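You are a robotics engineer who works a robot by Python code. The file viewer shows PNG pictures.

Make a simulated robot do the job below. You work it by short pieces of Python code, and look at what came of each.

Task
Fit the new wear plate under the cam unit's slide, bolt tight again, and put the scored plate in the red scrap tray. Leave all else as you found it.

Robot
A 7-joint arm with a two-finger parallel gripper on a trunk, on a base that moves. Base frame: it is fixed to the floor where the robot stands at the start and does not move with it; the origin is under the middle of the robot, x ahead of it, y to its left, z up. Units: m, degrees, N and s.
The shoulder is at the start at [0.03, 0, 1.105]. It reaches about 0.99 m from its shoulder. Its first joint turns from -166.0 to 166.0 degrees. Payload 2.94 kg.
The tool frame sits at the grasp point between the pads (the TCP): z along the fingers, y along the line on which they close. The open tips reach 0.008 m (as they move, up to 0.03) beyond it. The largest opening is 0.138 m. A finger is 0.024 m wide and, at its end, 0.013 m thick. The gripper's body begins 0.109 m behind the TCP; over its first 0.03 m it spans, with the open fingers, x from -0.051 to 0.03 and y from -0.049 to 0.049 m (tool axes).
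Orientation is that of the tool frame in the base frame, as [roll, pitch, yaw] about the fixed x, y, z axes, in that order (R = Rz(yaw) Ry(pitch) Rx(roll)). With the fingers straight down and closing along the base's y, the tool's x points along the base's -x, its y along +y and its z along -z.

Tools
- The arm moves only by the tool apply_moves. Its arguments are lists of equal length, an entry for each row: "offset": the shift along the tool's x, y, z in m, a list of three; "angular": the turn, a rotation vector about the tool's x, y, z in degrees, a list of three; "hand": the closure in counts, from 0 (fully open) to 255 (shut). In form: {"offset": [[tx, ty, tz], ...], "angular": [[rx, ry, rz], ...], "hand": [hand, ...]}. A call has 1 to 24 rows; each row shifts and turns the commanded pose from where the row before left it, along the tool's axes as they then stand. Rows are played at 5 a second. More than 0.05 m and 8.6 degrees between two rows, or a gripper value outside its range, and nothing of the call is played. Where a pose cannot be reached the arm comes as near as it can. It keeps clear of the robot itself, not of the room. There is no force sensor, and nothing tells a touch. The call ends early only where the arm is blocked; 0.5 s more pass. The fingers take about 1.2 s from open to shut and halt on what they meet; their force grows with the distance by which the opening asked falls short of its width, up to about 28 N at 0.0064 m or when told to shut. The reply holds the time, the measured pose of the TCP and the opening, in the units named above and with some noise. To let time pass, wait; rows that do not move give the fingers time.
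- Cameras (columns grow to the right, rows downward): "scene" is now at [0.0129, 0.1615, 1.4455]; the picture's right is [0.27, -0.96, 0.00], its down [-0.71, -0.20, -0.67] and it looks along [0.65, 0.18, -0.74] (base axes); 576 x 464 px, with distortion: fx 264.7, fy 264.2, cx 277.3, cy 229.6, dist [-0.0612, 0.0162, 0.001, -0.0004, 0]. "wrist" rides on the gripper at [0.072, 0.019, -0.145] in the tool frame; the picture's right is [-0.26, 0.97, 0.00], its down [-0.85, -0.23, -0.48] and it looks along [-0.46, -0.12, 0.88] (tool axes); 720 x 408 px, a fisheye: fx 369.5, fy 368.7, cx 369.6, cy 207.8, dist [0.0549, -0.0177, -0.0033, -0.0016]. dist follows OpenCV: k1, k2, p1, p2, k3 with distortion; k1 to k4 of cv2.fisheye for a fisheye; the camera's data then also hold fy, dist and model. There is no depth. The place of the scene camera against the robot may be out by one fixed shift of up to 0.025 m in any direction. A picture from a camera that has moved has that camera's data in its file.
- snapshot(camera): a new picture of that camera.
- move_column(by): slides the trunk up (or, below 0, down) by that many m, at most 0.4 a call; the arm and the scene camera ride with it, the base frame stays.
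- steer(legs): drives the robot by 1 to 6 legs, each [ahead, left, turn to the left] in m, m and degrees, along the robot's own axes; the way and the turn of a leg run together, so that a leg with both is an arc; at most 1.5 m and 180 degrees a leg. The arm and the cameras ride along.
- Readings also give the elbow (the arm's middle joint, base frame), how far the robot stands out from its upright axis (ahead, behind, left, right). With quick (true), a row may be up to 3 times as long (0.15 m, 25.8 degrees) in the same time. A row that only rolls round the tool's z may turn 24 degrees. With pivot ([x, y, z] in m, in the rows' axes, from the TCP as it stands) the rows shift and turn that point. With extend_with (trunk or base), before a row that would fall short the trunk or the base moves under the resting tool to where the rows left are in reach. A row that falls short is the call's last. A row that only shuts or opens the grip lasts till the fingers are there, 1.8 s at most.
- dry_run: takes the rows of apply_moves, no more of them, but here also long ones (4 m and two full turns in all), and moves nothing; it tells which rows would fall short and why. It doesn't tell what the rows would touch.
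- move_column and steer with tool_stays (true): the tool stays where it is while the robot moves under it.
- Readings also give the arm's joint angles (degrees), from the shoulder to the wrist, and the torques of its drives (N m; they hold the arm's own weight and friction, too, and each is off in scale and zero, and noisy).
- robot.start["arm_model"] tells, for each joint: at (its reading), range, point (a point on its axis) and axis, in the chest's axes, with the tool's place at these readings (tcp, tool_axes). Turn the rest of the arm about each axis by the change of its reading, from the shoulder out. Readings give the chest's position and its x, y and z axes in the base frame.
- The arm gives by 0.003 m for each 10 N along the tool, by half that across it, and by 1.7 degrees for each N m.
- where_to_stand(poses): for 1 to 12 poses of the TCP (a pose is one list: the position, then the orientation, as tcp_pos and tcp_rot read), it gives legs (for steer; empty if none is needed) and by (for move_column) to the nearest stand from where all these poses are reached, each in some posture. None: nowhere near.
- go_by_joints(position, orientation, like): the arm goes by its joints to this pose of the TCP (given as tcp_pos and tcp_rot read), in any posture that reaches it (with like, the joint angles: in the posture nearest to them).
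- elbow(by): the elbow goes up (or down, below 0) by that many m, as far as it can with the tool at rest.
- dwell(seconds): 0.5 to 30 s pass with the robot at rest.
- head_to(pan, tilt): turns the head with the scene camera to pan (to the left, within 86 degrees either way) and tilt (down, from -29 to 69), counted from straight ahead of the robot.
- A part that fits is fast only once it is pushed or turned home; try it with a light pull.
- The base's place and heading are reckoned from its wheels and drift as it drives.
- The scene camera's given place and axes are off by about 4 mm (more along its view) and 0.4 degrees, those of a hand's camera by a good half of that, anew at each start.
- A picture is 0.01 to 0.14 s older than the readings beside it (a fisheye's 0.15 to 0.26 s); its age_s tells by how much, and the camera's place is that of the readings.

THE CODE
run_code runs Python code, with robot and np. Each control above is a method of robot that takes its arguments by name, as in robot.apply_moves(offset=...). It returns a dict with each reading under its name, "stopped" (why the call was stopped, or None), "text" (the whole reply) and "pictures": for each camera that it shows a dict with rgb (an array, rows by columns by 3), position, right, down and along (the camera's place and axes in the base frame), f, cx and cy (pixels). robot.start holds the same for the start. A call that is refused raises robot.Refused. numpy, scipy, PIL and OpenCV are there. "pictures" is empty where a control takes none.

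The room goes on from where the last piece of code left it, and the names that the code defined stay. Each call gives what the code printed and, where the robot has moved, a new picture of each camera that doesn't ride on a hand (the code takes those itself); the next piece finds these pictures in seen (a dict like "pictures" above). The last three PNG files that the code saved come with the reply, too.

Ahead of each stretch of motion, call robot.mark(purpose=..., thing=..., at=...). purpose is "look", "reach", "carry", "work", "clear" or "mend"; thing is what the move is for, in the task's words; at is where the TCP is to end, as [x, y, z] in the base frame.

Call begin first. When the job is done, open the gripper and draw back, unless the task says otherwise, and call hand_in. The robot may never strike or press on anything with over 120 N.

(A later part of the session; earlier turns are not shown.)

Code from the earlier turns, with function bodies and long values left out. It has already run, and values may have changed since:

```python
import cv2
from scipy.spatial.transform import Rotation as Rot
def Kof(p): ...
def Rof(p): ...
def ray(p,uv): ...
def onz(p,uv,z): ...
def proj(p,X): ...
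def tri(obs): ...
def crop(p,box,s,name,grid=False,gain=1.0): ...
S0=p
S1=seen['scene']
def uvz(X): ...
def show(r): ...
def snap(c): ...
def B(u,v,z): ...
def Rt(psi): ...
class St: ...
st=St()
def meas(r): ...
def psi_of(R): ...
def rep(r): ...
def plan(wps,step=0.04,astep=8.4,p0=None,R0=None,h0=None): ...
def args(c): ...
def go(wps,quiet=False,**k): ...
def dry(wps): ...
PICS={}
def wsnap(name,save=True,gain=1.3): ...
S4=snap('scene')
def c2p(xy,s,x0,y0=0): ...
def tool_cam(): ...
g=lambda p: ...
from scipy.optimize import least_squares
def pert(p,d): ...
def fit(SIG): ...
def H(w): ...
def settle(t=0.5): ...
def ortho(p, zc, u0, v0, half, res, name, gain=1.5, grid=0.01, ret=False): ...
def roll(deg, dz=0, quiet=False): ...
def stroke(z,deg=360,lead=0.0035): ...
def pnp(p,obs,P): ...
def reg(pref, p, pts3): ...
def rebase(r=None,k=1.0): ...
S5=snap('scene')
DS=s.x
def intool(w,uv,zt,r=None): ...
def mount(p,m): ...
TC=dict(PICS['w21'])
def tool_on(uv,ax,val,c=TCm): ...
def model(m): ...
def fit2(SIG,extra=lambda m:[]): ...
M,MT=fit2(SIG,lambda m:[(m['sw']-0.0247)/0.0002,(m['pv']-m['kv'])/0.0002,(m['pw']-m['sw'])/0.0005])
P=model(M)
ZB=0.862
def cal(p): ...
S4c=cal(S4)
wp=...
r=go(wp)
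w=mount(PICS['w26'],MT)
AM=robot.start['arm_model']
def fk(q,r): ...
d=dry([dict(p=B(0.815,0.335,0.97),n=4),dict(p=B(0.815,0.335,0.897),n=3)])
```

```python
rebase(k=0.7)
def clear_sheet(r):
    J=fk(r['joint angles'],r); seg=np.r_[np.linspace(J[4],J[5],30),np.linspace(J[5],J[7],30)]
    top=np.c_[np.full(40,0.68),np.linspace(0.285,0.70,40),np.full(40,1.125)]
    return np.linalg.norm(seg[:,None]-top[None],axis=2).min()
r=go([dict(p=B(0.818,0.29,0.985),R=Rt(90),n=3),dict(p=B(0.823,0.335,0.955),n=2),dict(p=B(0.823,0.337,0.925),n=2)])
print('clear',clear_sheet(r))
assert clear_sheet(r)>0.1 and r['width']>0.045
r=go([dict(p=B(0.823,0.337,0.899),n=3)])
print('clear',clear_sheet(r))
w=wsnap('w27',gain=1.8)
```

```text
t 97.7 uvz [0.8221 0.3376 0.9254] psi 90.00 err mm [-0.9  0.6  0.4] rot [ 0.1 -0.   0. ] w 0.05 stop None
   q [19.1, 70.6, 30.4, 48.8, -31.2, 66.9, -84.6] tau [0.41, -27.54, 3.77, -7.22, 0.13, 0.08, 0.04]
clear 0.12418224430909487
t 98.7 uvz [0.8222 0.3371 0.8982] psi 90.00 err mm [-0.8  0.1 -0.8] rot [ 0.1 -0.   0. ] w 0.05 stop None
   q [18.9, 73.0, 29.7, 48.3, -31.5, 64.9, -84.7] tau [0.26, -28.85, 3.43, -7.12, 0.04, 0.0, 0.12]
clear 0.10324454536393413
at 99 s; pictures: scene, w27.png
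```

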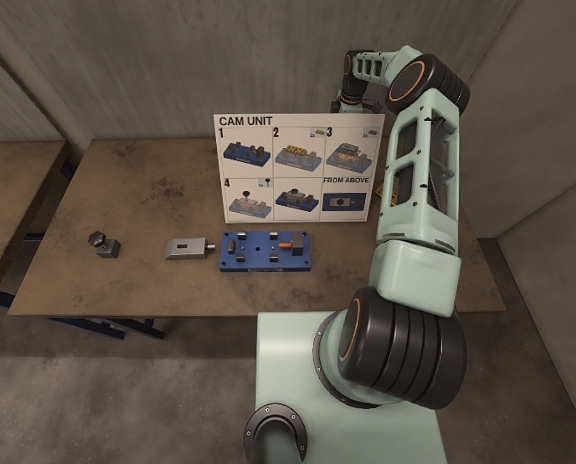

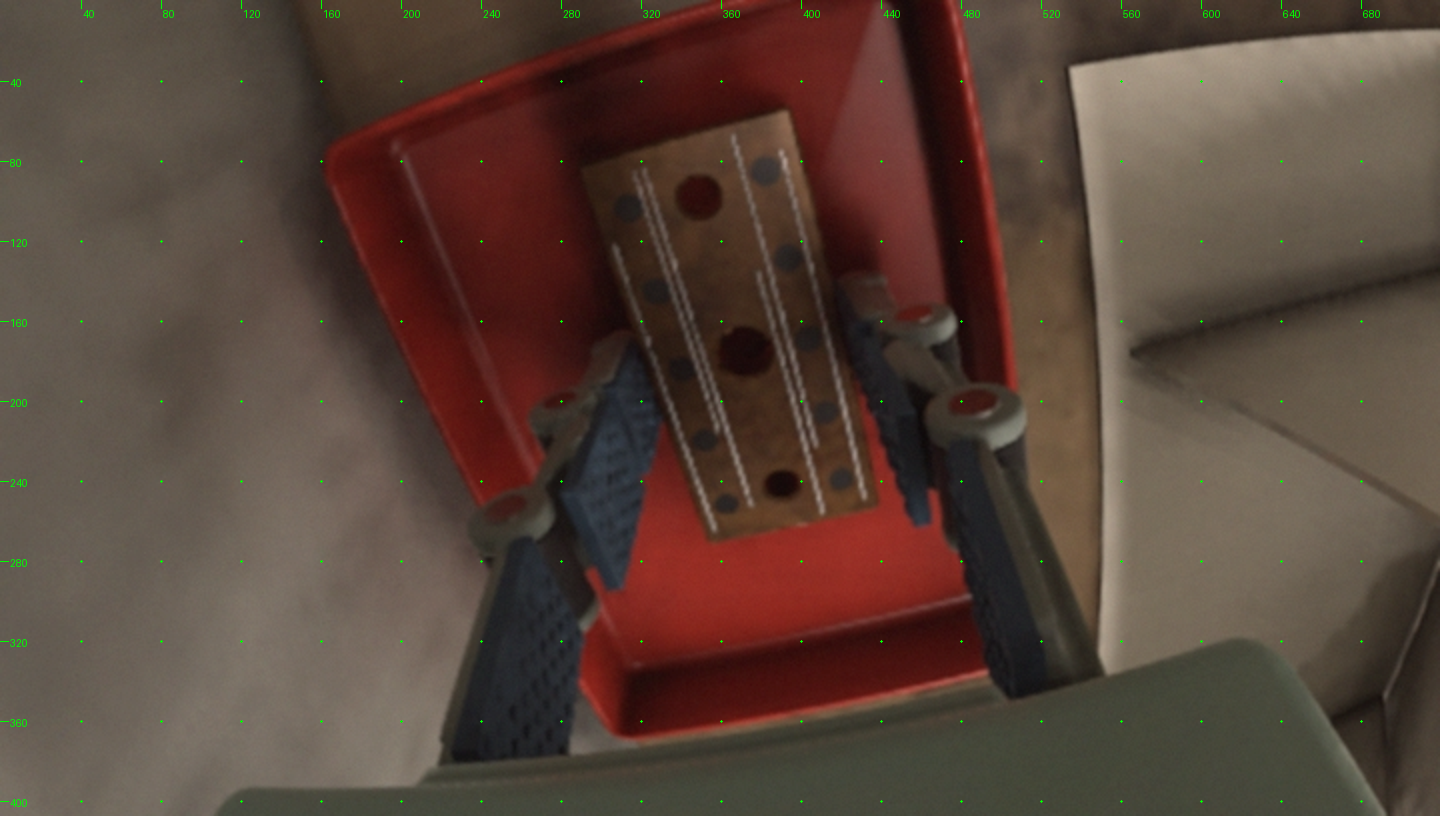

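```python
r=go([dict(p=B(0.823,0.337,0.8965),n=1)])
robot.mark(purpose='clear',thing='scored wear plate in the red scrap tray',at=B(0.815,0.32,0.975).tolist())
r=go([dict(h=H(0.064),n=1),dict(p=B(0.822,0.337,0.94),n=2),dict(p=B(0.816,0.31,0.975),n=1)])
w=wsnap('w28',gain=1.8)
robot.mark(purpose='reach',thing='new wear plate',at=B(0.6215,0.1853,0.894).tolist())
r=go([dict(p=B(0.79,0.215,0.985),n=3),dict(p=B(0.745,0.175,0.98),R=Rt(80),n=2),dict(p=B(0.645,0.178,0.955),R=Rt(52),h=H(0.07),n=4),dict(p=B(0.6215,0.1853,0.935),R=Rt(45.85),n=2),dict(n=3)])
w=wsnap('w29',gain=1.3)
```

```text
t 99.3 uvz [0.8215 0.3369 0.8966] psi 90.00 err mm [-1.5 -0.1  0.1] rot [ 0.1 -0.   0. ] w 0.05 stop None
   q [18.8, 73.3, 29.7, 48.1, -31.5, 64.8, -84.7] tau [0.62, -28.71, 3.55, -7.36, -0.02, -0.09, 0.09]
t 100.8 uvz [0.8159 0.3098 0.9749] psi 90.10 err mm [-0.1 -0.2 -0.1] rot [0.1 0.  0.1] w 0.0638 stop None
   q [22.7, 66.0, 32.6, 50.3, -31.2, 70.7, -86.8] tau [0.09, -24.6, 3.07, -6.84, -0.02, 0.13, 0.13]
t 103.6 uvz [0.6189 0.1852 0.9353] psi 46.10 err mm [-2.6 -0.1  0.3] rot [-0.01  0.42  0.25] w 0.0698 stop None
   q [43.3, 46.0, 22.8, 96.6, -24.6, 42.7, -54.5] tau [0.51, -18.87, 2.9, -5.49, 0.06, 0.11, 0.05]
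at 104 s; pictures: scene, w28.png, w29.png
```

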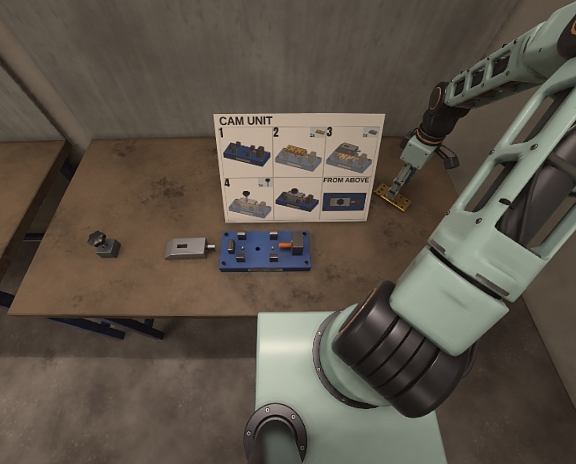

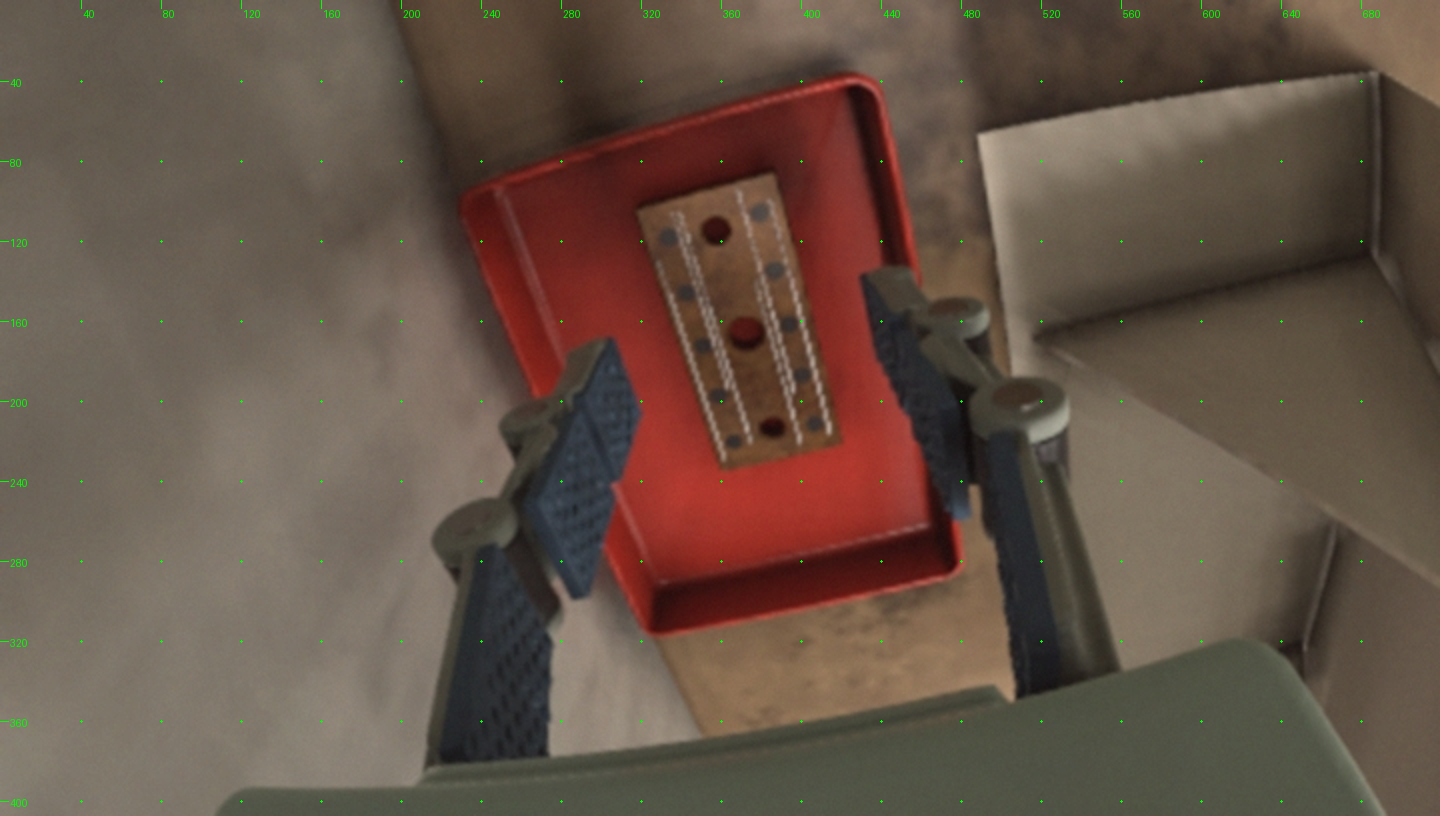

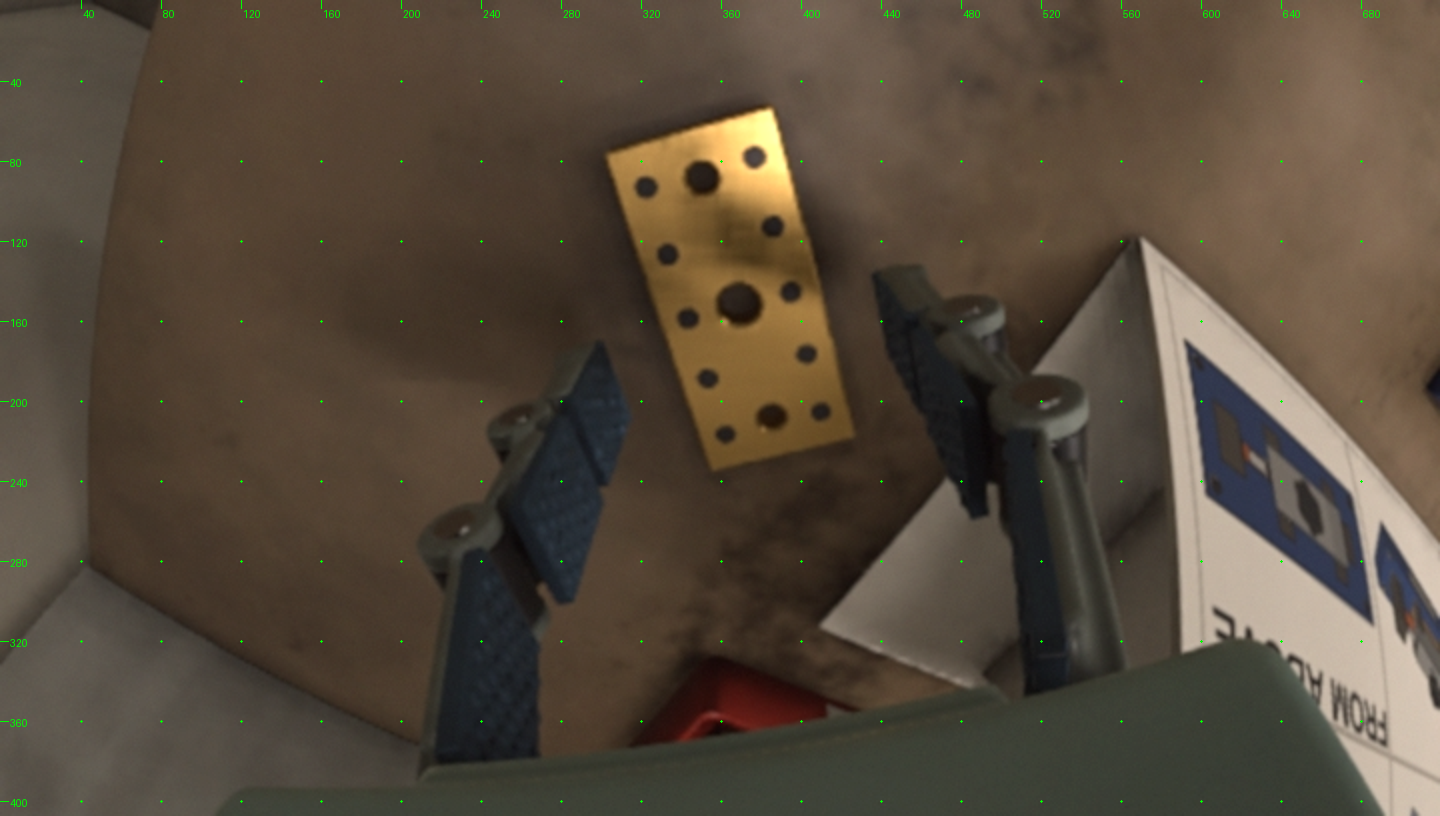

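```python
TCm=mount(TC,MT)
old=[c2p(x,3.6,220) for x in [(340,373),(390,525),(435,665),(478,791),(516,907),(586,306),(626,464),(663,610),(693,743),(721,862),(465,353),(551,636),(614,869)]]
ZT=0.9195-0.8945
OLD=np.array([tool_on(x,2,ZT) for x in old]); print(OLD.mean(0),OLD[10:],np.linalg.norm(OLD[10]-OLD[12]))
def blob(p,uv,rad):
    G=cv2.resize(p['rgb'][...,0].astype(np.float32),None,fx=4,fy=4,interpolation=cv2.INTER_CUBIC)
    c=(np.array(uv)+.5)*4-.5; R4=int(rad*4); x0_,y0_=int(c[0])-R4,int(c[1])-R4
    a=G[y0_:y0_+2*R4+1,x0_:x0_+2*R4+1]; Y,X=np.mgrid[:2*R4+1,:2*R4+1]; rr=np.hypot(X-R4,Y-R4)
    th=(np.median(a[(rr>R4*.85)&(rr<=R4)])+np.median(a[rr<R4*.35]))/2; m=(a<th)&(rr<=R4)
    return (np.array([X[m].mean()+x0_,Y[m].mean()+y0_])+.5)/4-.5
new=[c2p(x,2,0) for x in [(646,187),(667,254),(688,318),(708,378),(725,434),(754,157),(772,226),(790,292),(806,354),(821,412),(702,177),(739,303),(771,416)]]
new=[blob(PICS['w29'],x,8.5 if i<10 else 14) for i,x in enumerate(new)]
def pnp_tool(X,uv,sig=(1,1,1,.01,.01,1)):
    c=X.mean(0)
    def f(d): return np.r_[((proj(TCm,Rot.from_rotvec(d[3:]).apply(X-c)+c+d[:3])-np.array(uv))/0.3).ravel(),d/np.array(sig)]
    s=least_squares(f,np.zeros(6),x_scale=.001); print('shift mm',s.x[:3]*1000,'deg',np.degrees(s.x[3:]),'rms px',.3*np.sqrt(np.mean(s.fun**2))); return s.x
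d=pnp_tool(OLD,new)
p_,R_=meas(st.r); ctr=p_+R_.apply(OLD.mean(0)+d[:3]); print('plate centre',uvz(ctr),'psi',psi_of(R_*Rot.from_rotvec([0,0,d[5]])))
print(tri([(mount(PICS['w29'],MT),new[11]),(mount(PICS['w26'],MT),c2p((1163,104),2,0))]))
```

```text
[ 0.001  -0.0016  0.025 ] [[ 0.0423 -0.0014  0.025 ]
 [ 0.0009 -0.0011  0.025 ]
 [-0.0392 -0.0018  0.025 ]] 0.08147397418699531
shift mm [-3.0722 -1.9155 46.4044] deg [ 0.1482 -0.5118 -0.5943] rms px 0.37015672322675586
plate centre [[0.6223 0.1842 0.8639]] psi 46.69275398228223
(array([0.5319, 0.3699, 0.8682]), [array([0.5, 0.3]), array([-0.1, -0.5])])
at 104 s; pictures: none, as the robot has not moved
```

```python
rebase(k=0.8)
Rg=Rt(46.6); tgt=ctr-Rg.apply(OLD.mean(0)); print(uvz(tgt))
tgt[2]=0.8905
r=go([dict(p=tgt+[0,0,0.012],R=Rg,h=H(0.064),n=2),dict(p=tgt,n=2),dict(n=1)])
w=wsnap('w30',save=False); crop(w,(220,0,540,330),3.6,'a.png',grid=20,gain=1.3)
```

```text
[[0.6219 0.186  0.8889]]
t 105.0 uvz [0.6222 0.1857 0.8893] psi 46.60 err mm [ 0.4 -0.3 -1.2] rot [-0. -0. -0.] w 0.0639 stop None
   q [41.8, 51.0, 20.7, 95.8, -26.4, 38.1, -53.7] tau [0.42, -19.57, 2.27, -5.2, 0.03, -0.01, 0.0]
at 105 s; pictures: scene, a.png
```

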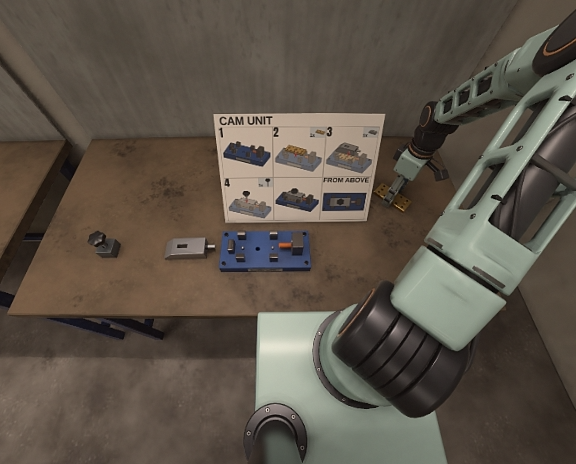

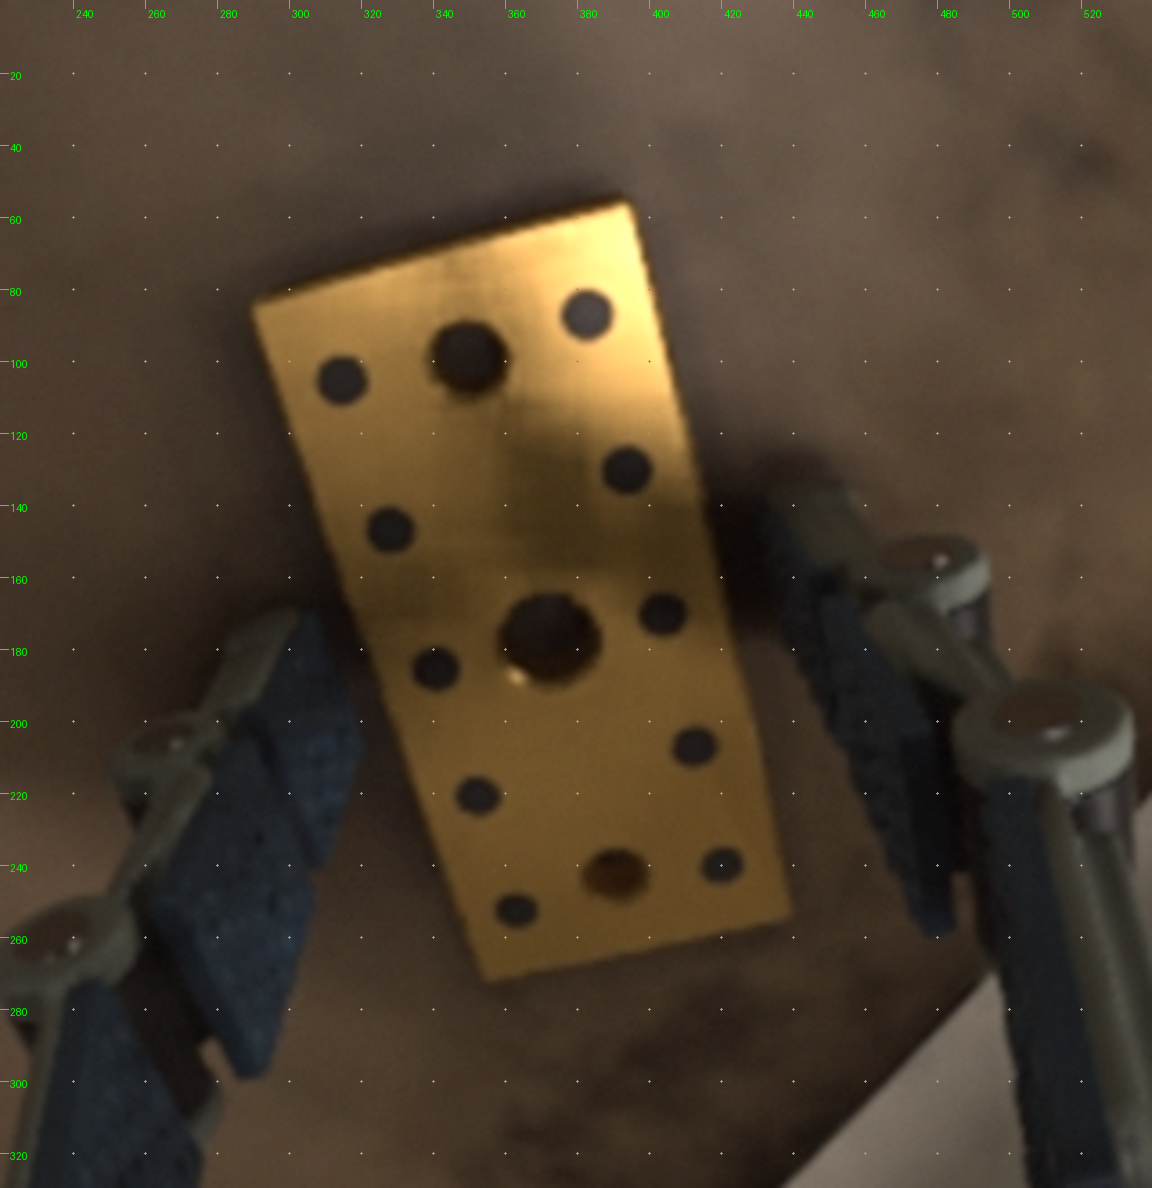

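```python
r=go([dict(h=255,n=1)])
assert 0.046<r['width']<0.053
robot.mark(purpose='carry',thing='new wear plate onto the pins of the cam unit',at=B(0.4305,0.605,0.919).tolist())
r=go([dict(p=st.p+B(0,0,0.02),n=2)])
assert 0.046<r['width']<0.053
r=go([dict(p=B(0.585,0.18,0.955),R=Rt(52),n=3),dict(p=B(0.50,0.21,0.985),R=Rt(68),n=3),dict(p=B(0.47,0.30,0.995),R=Rt(85),n=3),dict(p=B(0.455,0.50,0.995),R=Rt(90.3),n=6),dict(p=B(0.433,0.595,0.99),n=4),dict(p=B(0.4305,0.605,0.96),n=3),dict(n=3)])
w=wsnap('w31',save=False); crop(w,(220,0,540,330),3.6,'a.png',grid=20,gain=1.5)
```

```text
t 106.1 uvz [0.6221 0.1857 0.8894] psi 46.60 err mm [ 0.3 -0.4 -1.1] rot [-0.07 -0.07 -0.  ] w 0.0495 stop None
   q [41.9, 50.9, 20.7, 95.9, -26.4, 38.0, -53.7] tau [-0.1, -20.09, 2.08, -5.07, -0.05, 0.13, 0.06]
t 107.0 uvz [0.6219 0.1863 0.9095] psi 46.60 err mm [ 0.   0.2 -1. ] rot [-0. -0. -0.] w 0.0495 stop None
   q [42.5, 48.6, 21.6, 96.3, -25.5, 40.0, -54.3] tau [0.63, -21.95, 2.77, -6.36, 0.1, -0.01, 0.03]
t 112.1 uvz [0.4322 0.6051 0.96  ] psi 90.10 err mm [1.7 0.1 0. ] rot [ 0.  -0.2 -0.2] w 0.0495 stop None
   q [0.4, 26.1, 37.6, 135.2, -35.0, 27.9, -24.0] tau [0.42, -13.18, 2.16, -4.23, 0.04, 0.02, 0.04]
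at 112 s; pictures: scene, a.png
```

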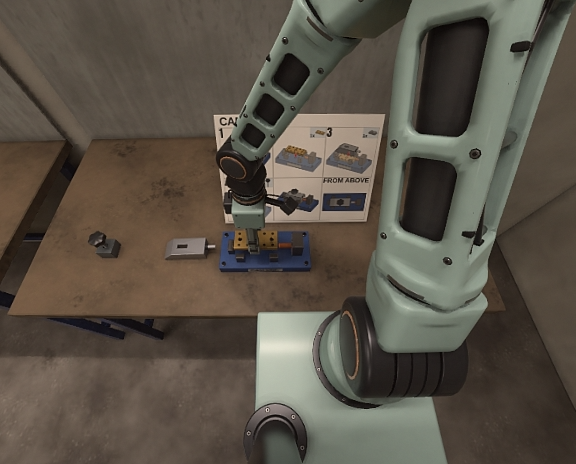

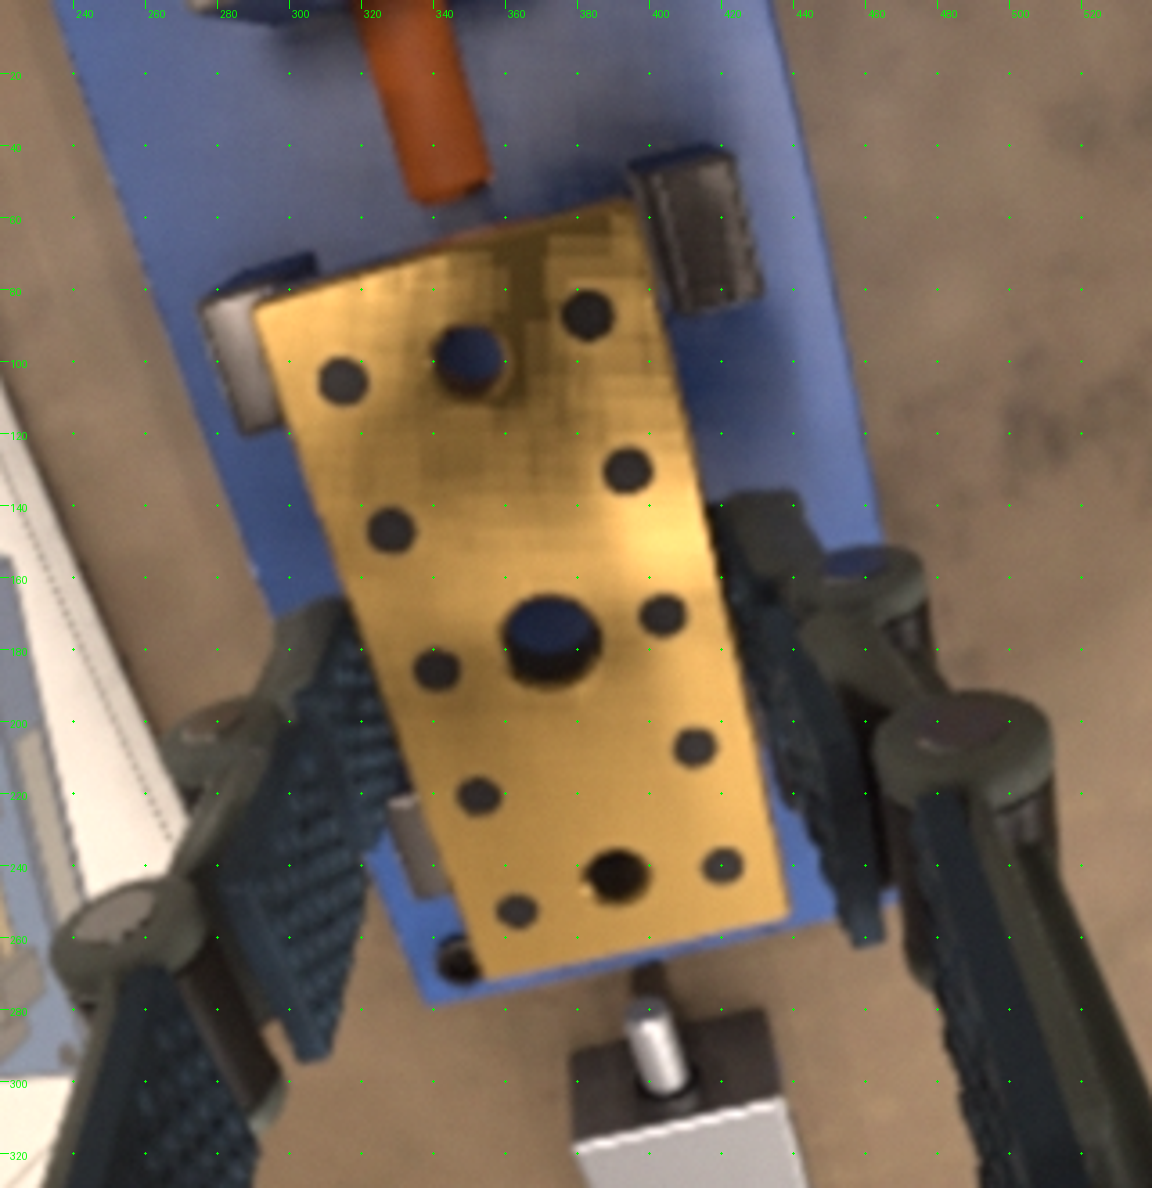

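```python
new=[c2p(x,3.6,220) for x in [(343,381),(391,530),(436,669),(479,796),(517,911),(588,315),(628,470),(663,615),(695,747),(722,865),(469,360),(551,641),(617,876)]]
new=[blob(PICS['w31'],x,10) if i<10 else x for i,x in enumerate(new)]
dN=pnp_tool(OLD[:10],new[:10],sig=(1,1,.001,.01,.01,1))
def regist(ref,cur,pts,zs,win=21,prior=(.003,.003,.003,.002,.002,.006),verbose=True):
    # pts: pixels in ref, zs: their heights. Warp both to a view from above and match patches.
    X=np.array([onz(ref,[a],z)[0] for a,z in zip(pts,zs)]); out=[];keep=[]
    for i,x in enumerate(X):
        u,v,z=uvz(x)[0]; res=0.0002
        A=ortho(ref,z,u,v,0.005,res,None,gain=1,grid=0).astype(np.float32); Bm=ortho(cur,z,u,v,0.009,res,None,gain=1,grid=0).astype(np.float32)
        c=cv2.matchTemplate(Bm,A,cv2.TM_CCOEFF_NORMED); _,mx,_,(ix,iy)=cv2.minMaxLoc(c)
        o=(Bm.shape[0]-A.shape[0])/2; du,dv=-(iy-o)*res,-(ix-o)*res
        if verbose: print(i,np.round([u,v,z],4),'seen off mm',round(du*1000,1),round(dv*1000,1),'score',round(mx,2))
        if mx>0.85: keep.append(i); out.append(proj(cur,B(u+du,v+dv,z))[0])
    X=X[keep]; out=np.array(out)
    f=lambda d:((proj(pert(cur,d),X)-out)/0.4).ravel()
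    s=least_squares(lambda d:np.r_[f(d),d/np.array(prior)],np.zeros(6),x_scale=.001,loss='soft_l1')
    if verbose: print('res',np.round(np.abs(f(s.x)).reshape(-1,2).max(1)*.4,1))
    return pert(cur,s.x)
def tcp_from_cam(c):
    Rm=Rof(c)@Rof(TCm).T; return np.array(c['position'])-Rm@TCm['position'],Rot.from_matrix(Rm)
REFP=[c2p(a,4,220) for a in[(218,348),(268,490),(795,180),(830,338),(471,1113),(490,225),(690,190),(420,880)]]
REFZ=[0.915,0.915,0.915,0.915,0.887,0.903,0.905,0.915]
q31=regist(PICS['w22f'],mount(PICS['w31'],MT),REFP,REFZ)
pt,Rtq=tcp_from_cam(q31); print('tcp by sight',uvz(pt),psi_of(Rtq))
X=pt+Rtq.apply(Rot.from_rotvec(dN[3:]).apply(OLD[10:]-OLD.mean(0))+OLD.mean(0)+dN[:3]); print('new holes',uvz(X))
print('seat',uvz([P['hR'],P['h0'],P['hL']]))
q24=regist(PICS['w22f'],mount(PICS['w24'],MT),REFP+[c2p((511,1063),4,220)],REFZ+[0.887])
pt,Rtq=tcp_from_cam(q24); print('tcp24 by sight',uvz(pt),psi_of(Rtq)); print('old holes',uvz(pt+Rtq.apply(OLD[10:])))
print('pins',uvz(onz(PICS['w22f'],[c2p(a,4,220) for a in[(533,333),(672,806)]],0.892)))
```

```text
shift mm [-0.94    0.312   0.7435] deg [ 0.0112 -0.1895 -0.0795] rms px 0.21383001913981617
0 [0.4699 0.55   0.915 ] seen off mm 1.3 0.5 score 0.99
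1 [0.47   0.5707 0.915 ] seen off mm 1.5 -0.1 score 0.85
2 [0.3914 0.5495 0.915 ] seen off mm 1.3 0.7 score 0.93
3 [0.3917 0.5708 0.915 ] seen off mm 1.3 0.7 score 0.51
4 [0.4849 0.702  0.887 ] seen off mm 1.9 1.5 score 1.0
5 [0.4317 0.5459 0.903 ] seen off mm 0.9 -0.9 score 0.76
6 [0.4044 0.5483 0.905 ] seen off mm -1.9 0.7 score 0.7
7 [0.4691 0.6349 0.915 ] seen off mm 1.5 1.1 score 0.71
res [0.3 1.1 0.2 0.4]
tcp by sight [[0.4313 0.6069 0.9616]] 90.11069009584173
new holes [[0.4326 0.5655 0.9358]
 [0.4322 0.6069 0.9359]
 [0.4328 0.647  0.936 ]]
seat [[0.4311 0.5639 0.8935]
 [0.4311 0.6044 0.8935]
 [0.4311 0.645  0.8935]]
0 [0.4699 0.55   0.915 ] seen off mm -0.9 -0.3 score 0.92
1 [0.47   0.5707 0.915 ] seen off mm -1.3 -0.3 score 0.81
2 [0.3914 0.5495 0.915 ] seen off mm -0.1 -0.1 score 0.93
3 [0.3917 0.5708 0.915 ] seen off mm 0.1 -0.9 score 0.73
4 [0.4849 0.702  0.887 ] seen off mm 0.5 0.5 score 0.99
5 [0.4317 0.5459 0.903 ] seen off mm 0.7 -0.3 score 0.96
6 [0.4044 0.5483 0.905 ] seen off mm -0.5 -2.9 score 0.72
7 [0.4691 0.6349 0.915 ] seen off mm -3.3 0.3 score 0.71
8 [0.4738 0.6922 0.887 ] seen off mm 0.5 0.9 score 0.95
res [2.  0.  0.  1.7 0.5]
tcp24 by sight [[0.4296 0.6061 0.9197]] 90.5717659089151
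old holes [[0.4314 0.5638 0.8949]
 [0.4307 0.6051 0.8947]
 [0.4311 0.6452 0.8945]]
pins [[0.4312 0.5636 0.892 ]
 [0.4308 0.6444 0.892 ]]
at 112 s; pictures: none, as the robot has not moved
```

```python
r=go([dict(p=st.p+B(-0.0015,-0.0014,-0.008),R=Rt(90.45),n=1),dict(p=st.p+B(-0.0015,-0.0014,-0.03),n=3),dict(n=2)])
w=wsnap('w32',save=False); crop(w,(220,0,540,330),3.6,'a.png',grid=20,gain=1.5)
REF24=[c2p(a,3.6,220) for a in[(100,370),(160,530),(770,185),(395,1148),(437,1107),(420,235),(557,1070),(355,958)]]
q=regist(q24,mount(w,MT),REF24,[.915,.915,.915,.887,.887,.903,.915,.915])
pt,Rtq=tcp_from_cam(q); print('tcp by sight',uvz(pt),psi_of(Rtq))
X=pt+Rtq.apply(Rot.from_rotvec(dN[3:]).apply(OLD[10:]-OLD.mean(0))+OLD.mean(0)+dN[:3]); print('new holes',uvz(X))
```

```text
t 113.5 uvz [0.432  0.6039 0.9296] psi 90.10 err mm [ 3.   0.3 -0.4] rot [ 0.1  -0.2  -0.35] w 0.0495 stop None
   q [-5.3, 30.3, 30.8, 135.6, -41.4, 23.0, -18.5] tau [0.33, -13.54, 2.17, -3.72, 0.03, 0.12, 0.09]
0 [0.4705 0.5497 0.915 ] seen off mm -0.1 -0.3 score 0.97
1 [0.4704 0.5704 0.915 ] seen off mm 0.1 -0.1 score 0.94
2 [0.3913 0.5495 0.915 ] seen off mm -0.7 -0.7 score 0.97
3 [0.4852 0.7012 0.887 ] seen off mm -0.3 0.1 score 1.0
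4 [0.4743 0.6928 0.887 ] seen off mm -0.5 0.1 score 0.99
5 [0.4314 0.5466 0.903 ] seen off mm -1.5 -0.9 score 0.75
6 [0.4449 0.6648 0.915 ] seen off mm -0.5 0.1 score 0.99
7 [0.4674 0.6372 0.915 ] seen off mm 1.9 -0.3 score 0.91
res [0.3 0.4 0.4 0.2 0.2 0.2 3.9]
tcp by sight [[0.4307 0.6041 0.93  ]] 90.02345562371676
new holes [[0.4319 0.5628 0.904 ]
 [0.4315 0.6042 0.9043]
 [0.4322 0.6443 0.9045]]
at 114 s; pictures: scene, a.png
```

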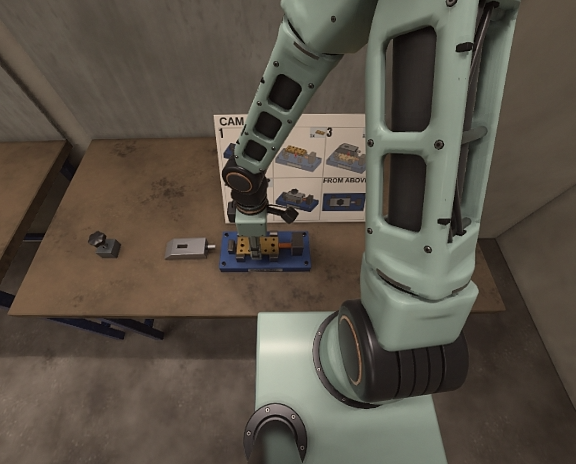

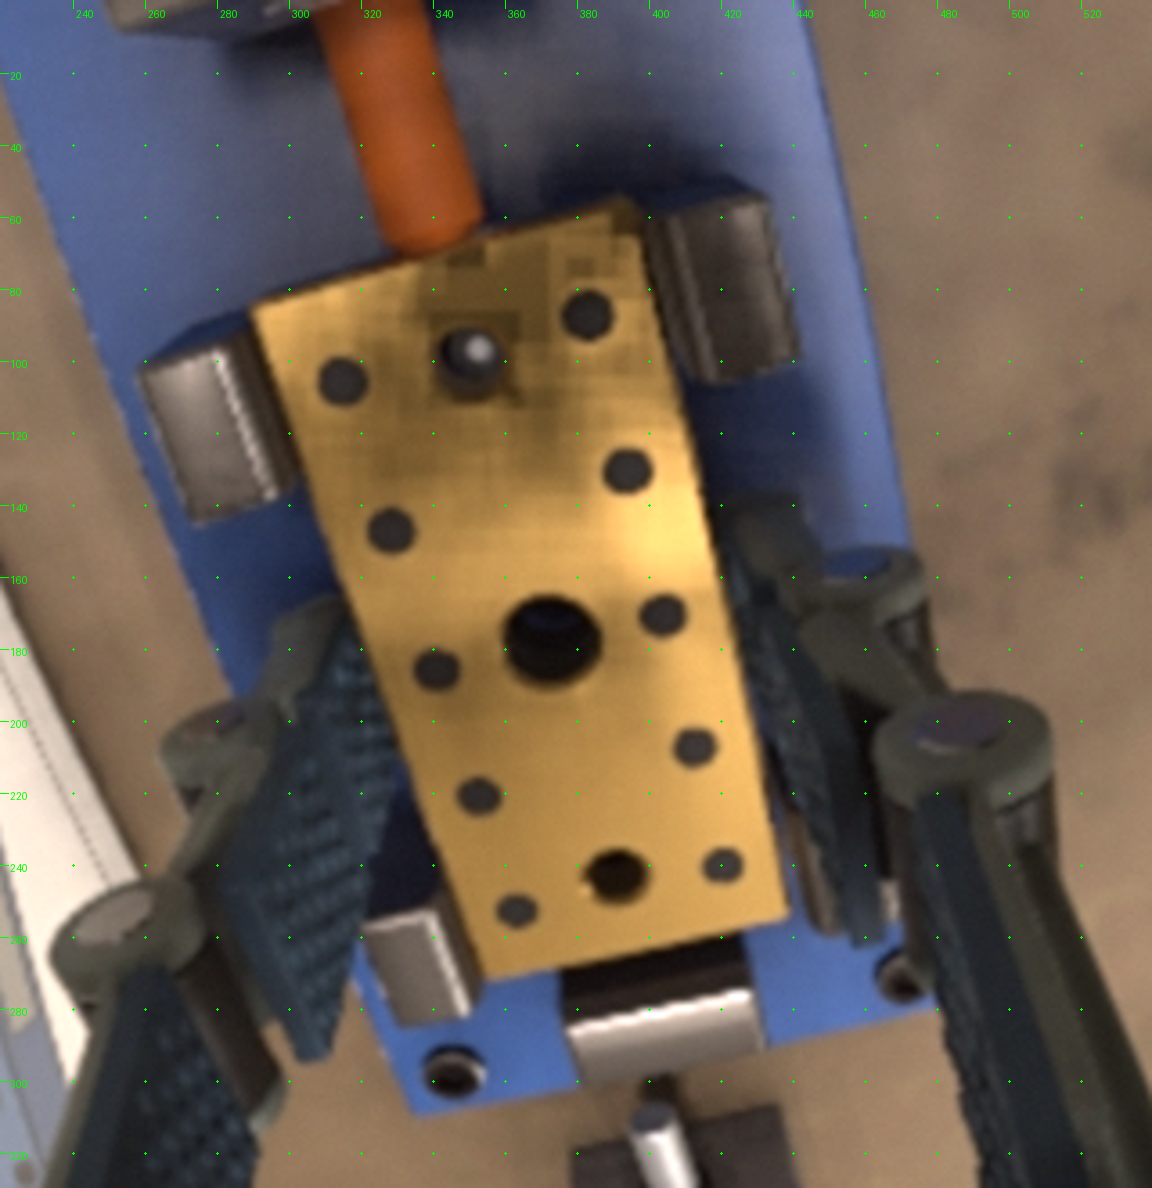

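```python
robot.mark(purpose='work',thing='new wear plate (press home on its pins)',at=B(0.4305,0.605,0.919).tolist())
r=go([dict(p=st.p+B(-0.0006,0.0007,-0.002),n=1),dict(p=st.p+B(-0.0006,0.0007,-0.0122),n=3),dict(n=2)])
w=wsnap('w33',save=False); crop(w,(220,0,540,330),3.6,'a.png',grid=20,gain=1.5)
q=regist(q24,mount(w,MT),REF24[:7],[.915,.915,.915,.887,.887,.903,.915])
pt,Rtq=tcp_from_cam(q); print('tcp by sight',uvz(pt),psi_of(Rtq))
new2=[blob(w,x,10) for x in new[:10]]
dN2=pnp_tool(OLD[:10],new2,sig=(1,1,.001,.01,.01,1))
X=pt+Rtq.apply(Rot.from_rotvec(dN2[3:]).apply(OLD[10:]-OLD.mean(0))+OLD.mean(0)+dN2[:3]); print('new holes',uvz(X))
```

```text
t 114.8 uvz [0.4302 0.6037 0.92  ] psi 90.10 err mm [ 1.8 -0.6  2.2] rot [ 0.   -0.2  -0.35] w 0.0495 stop None
   q [-6.4, 32.2, 29.7, 135.4, -45.2, 21.9, -14.8] tau [0.95, -13.0, 2.22, -2.86, 0.14, -0.03, -0.04]
0 [0.4705 0.5497 0.915 ] seen off mm 0.1 0.1 score 0.97
1 [0.4704 0.5704 0.915 ] seen off mm 0.1 0.5 score 0.97
2 [0.3913 0.5495 0.915 ] seen off mm -0.5 0.1 score 0.96
3 [0.4852 0.7012 0.887 ] seen off mm 0.5 1.3 score 1.0
4 [0.4743 0.6928 0.887 ] seen off mm 0.5 1.1 score 0.98
5 [0.4314 0.5466 0.903 ] seen off mm -0.3 0.3 score 0.88
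6 [0.4449 0.6648 0.915 ] seen off mm 0.3 1.1 score 0.99
res [0.1 0.4 0.5 0.1 0.2 0.3 0.3]
tcp by sight [[0.43   0.6049 0.9199]] 90.17605252506678
shift mm [-0.9092  0.3102  0.7401] deg [-0.0601 -0.3965 -0.1481] rms px 0.22404906490503318
new holes [[0.4314 0.5635 0.8939]
 [0.4308 0.6049 0.8941]
 [0.4314 0.645  0.8944]]
at 115 s; pictures: scene, a.png
```

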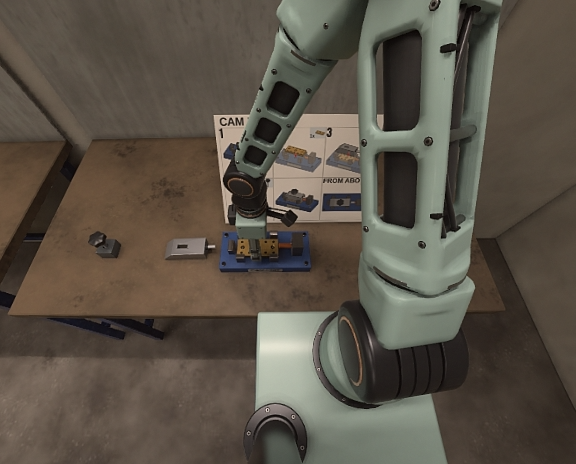

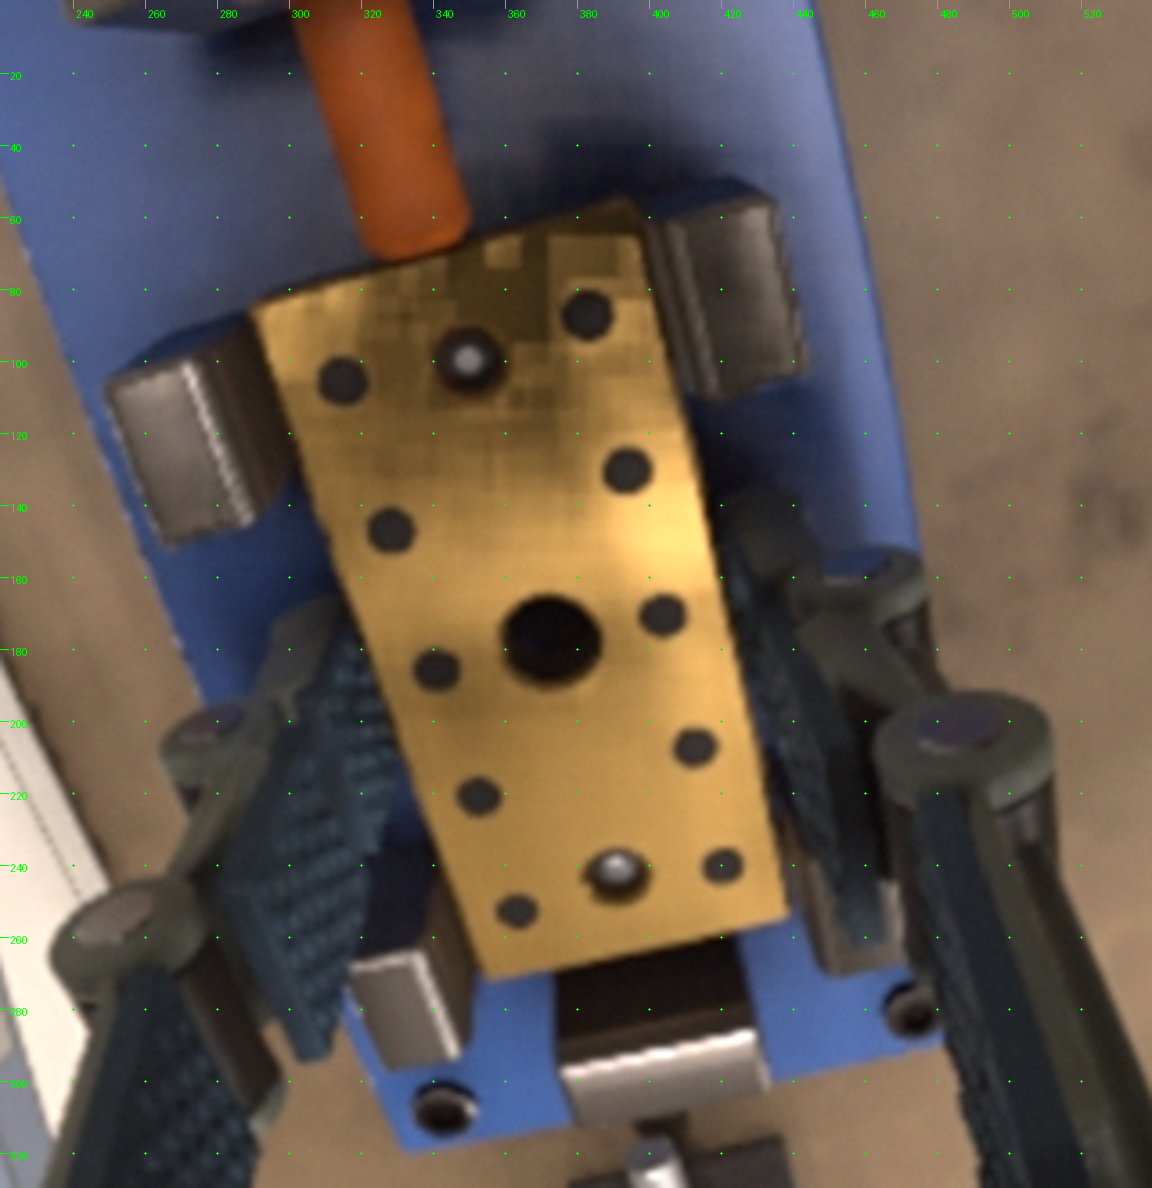

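```python
wq=mount(PICS['w21'],MT)
q=uvz(onz(wq,[c2p(x,3,200) for x in[(311,238),(524,168),(436,573),(629,520)]],0.8935)); ax=(q[2]+q[3]-q[0]-q[1])/2; ax/=np.linalg.norm(ax)
gs=(q[0]+q[1])/2+ax*0.053; psis=np.degrees(np.arctan2(ax[1],ax[0])); print(gs,psis)
robot.mark(purpose='clear',thing='new wear plate',at=B(0.4305,0.605,0.965).tolist())
r=go([dict(p=st.p+B(0,0,0.002),h=H(0.066),n=1),dict(n=1),dict(p=st.p+B(0,0,0.047),n=2)])
w=wsnap('w34',save=False); crop(w,(220,0,540,330),3,'b.png',grid=20,gain=1.5)
rebase(k=0.7)
robot.mark(purpose='reach',thing='slide of the cam unit',at=B(gs[0],gs[1],0.8895).tolist())
r=go([dict(p=B(gs[0],gs[1]-0.035,0.965),R=Rt(psis),h=H(0.072),n=4),dict(p=B(gs[0],gs[1],0.94),n=2),dict(n=3)])
w=wsnap('w35',save=False); crop(w,(220,0,540,330),3.6,'a.png',grid=20,gain=1.5)
```

```text
[0.4367 0.8011 0.8935] 91.91142129138694
t 116.1 uvz [0.4301 0.6045 0.9657] psi 90.10 err mm [1.7 0.2 0.9] rot [ 0.   -0.3  -0.35] w 0.0657 stop None
   q [2.2, 25.7, 39.5, 135.8, -35.7, 28.4, -23.3] tau [0.21, -10.86, 1.83, -4.1, -0.02, 0.08, 0.04]
t 118.1 uvz [0.4353 0.8    0.9403] psi 91.70 err mm [-1.4 -1.1  0.3] rot [ 0.3   0.11 -0.21] w 0.0715 stop None
   q [-25.7, 43.5, 35.3, 108.1, -37.5, 40.4, -8.6] tau [0.31, -16.67, 3.56, -4.67, 0.03, -0.09, 0.09]
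at 118 s; pictures: scene, b.png, a.png
```

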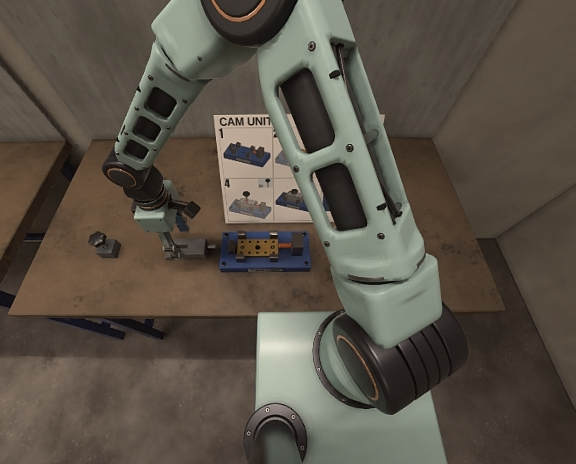

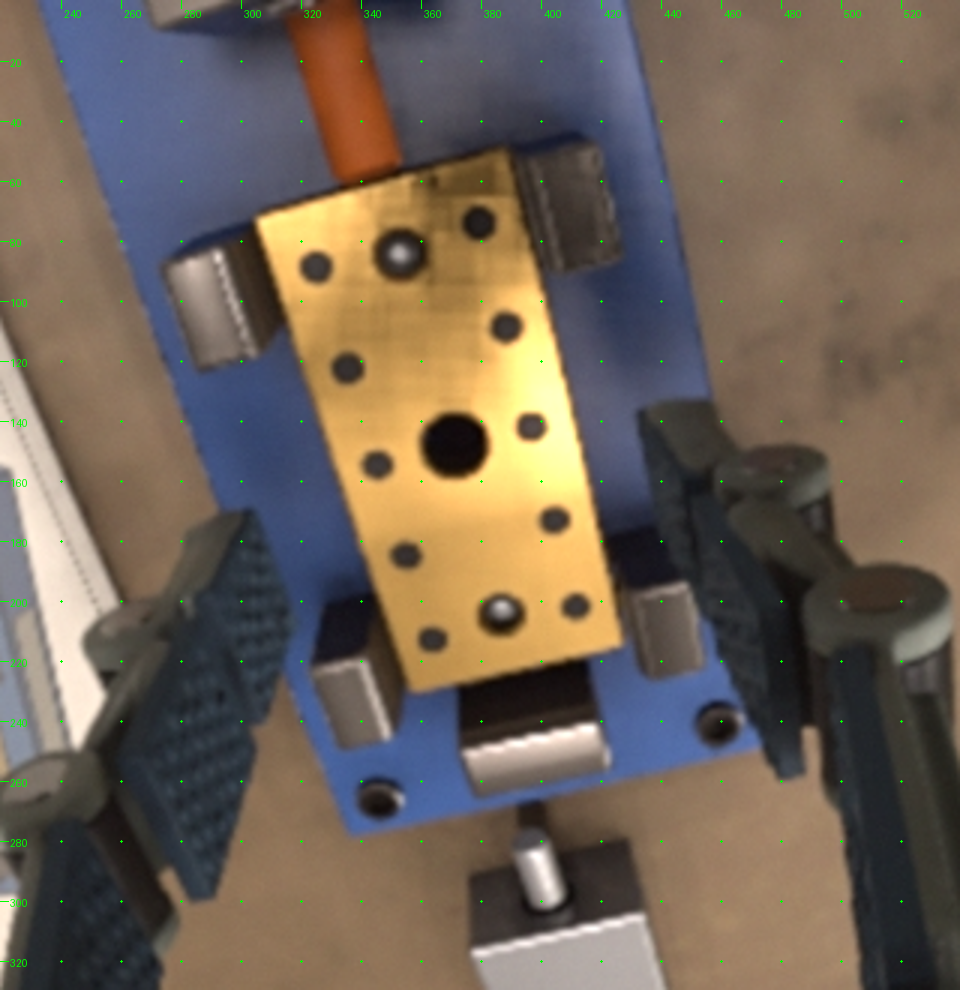

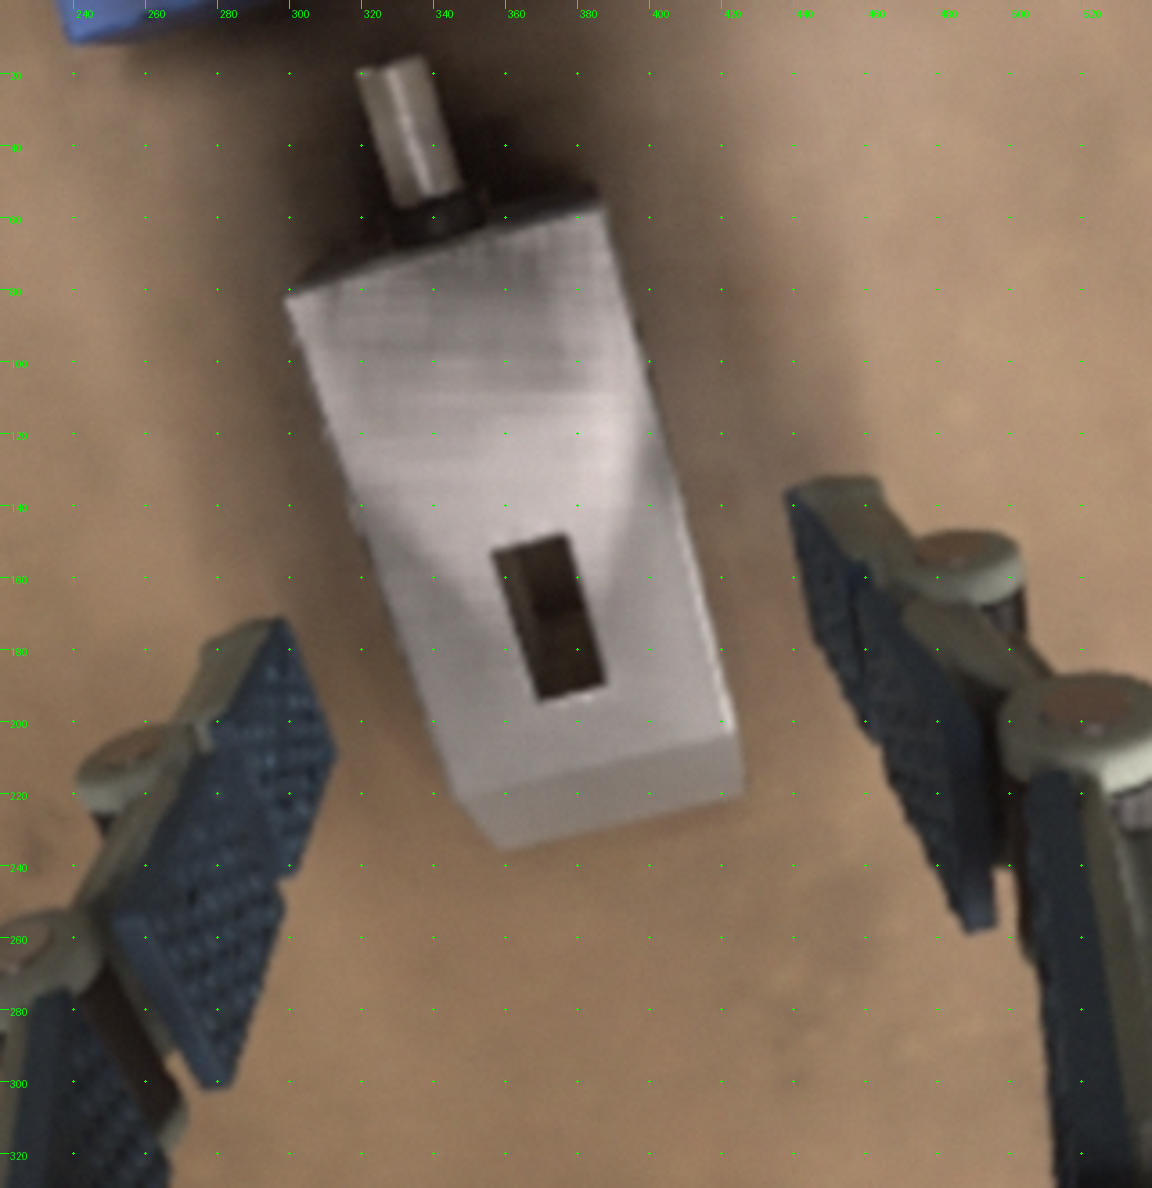

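```python
s18=[c2p(x,3.5,220) for x in [(222,353),(626,233),(440,936),(772,868),(490,981),(779,915),(483,662),(577,643),(620,818),(538,838)]]
SL=np.array([tool_on(x,2,z) for x,z in zip(s18,[.0042]*4+[.0257]*2+[.0042]*4)]); print(SL)
s35=[c2p(x,3.6,220) for x in [(283,298),(605,207),(456,801),(737,731),(499,853),(745,795),(489,551),(568,532),(608,685),(538,705)]]
d=pnp_tool(SL,s35,sig=(1,1,1,.005,.005,1))
p_,R_=meas(st.r); cs=p_+R_.apply(SL.mean(0)+d[:3]); Rg=Rt(psi_of(R_*Rot.from_rotvec([0,0,d[5]])))
tgt=cs-Rg.apply(SL.mean(0)); print('same grip at',uvz(tgt),psi_of(Rg))
```

```text
[[ 0.0527 -0.0255  0.0042]
 [ 0.0533  0.0234  0.0042]
 [-0.0351 -0.0252  0.0042]
 [-0.036   0.0235  0.0042]
 [-0.0621 -0.026   0.0257]
 [-0.0614  0.024   0.0257]
 [ 0.0056 -0.0069  0.0042]
 [ 0.0051  0.0053  0.0042]
 [-0.022   0.0046  0.0042]
 [-0.0222 -0.0071  0.0042]]
shift mm [ 0.6945 -1.8004 47.6211] deg [ 0.5249 -0.0446 -0.0741] rms px 0.587623519012301
same grip at [[0.4371 0.7996 0.8927]] 91.77462024649509
at 118 s; pictures: none, as the robot has not moved
```

```python
rebase(k=0.8)
tgt[2]=0.8875
r=go([dict(p=tgt+[0,0,0.02],R=Rg,h=H(0.066),n=2),dict(p=tgt,n=3)])
```

```text
t 119.6 uvz [0.437  0.8002 0.8886] psi 91.80 err mm [-0.1  0.6  1.1] rot [-0.31  0.19  0.02] w 0.0656 stop None
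   q [-28.3, 49.6, 31.6, 106.9, -42.7, 36.2, -4.9] tau [0.44, -18.31, 3.35, -4.38, 0.09, -0.07, 0.01]
at 120 s; pictures: scene
```

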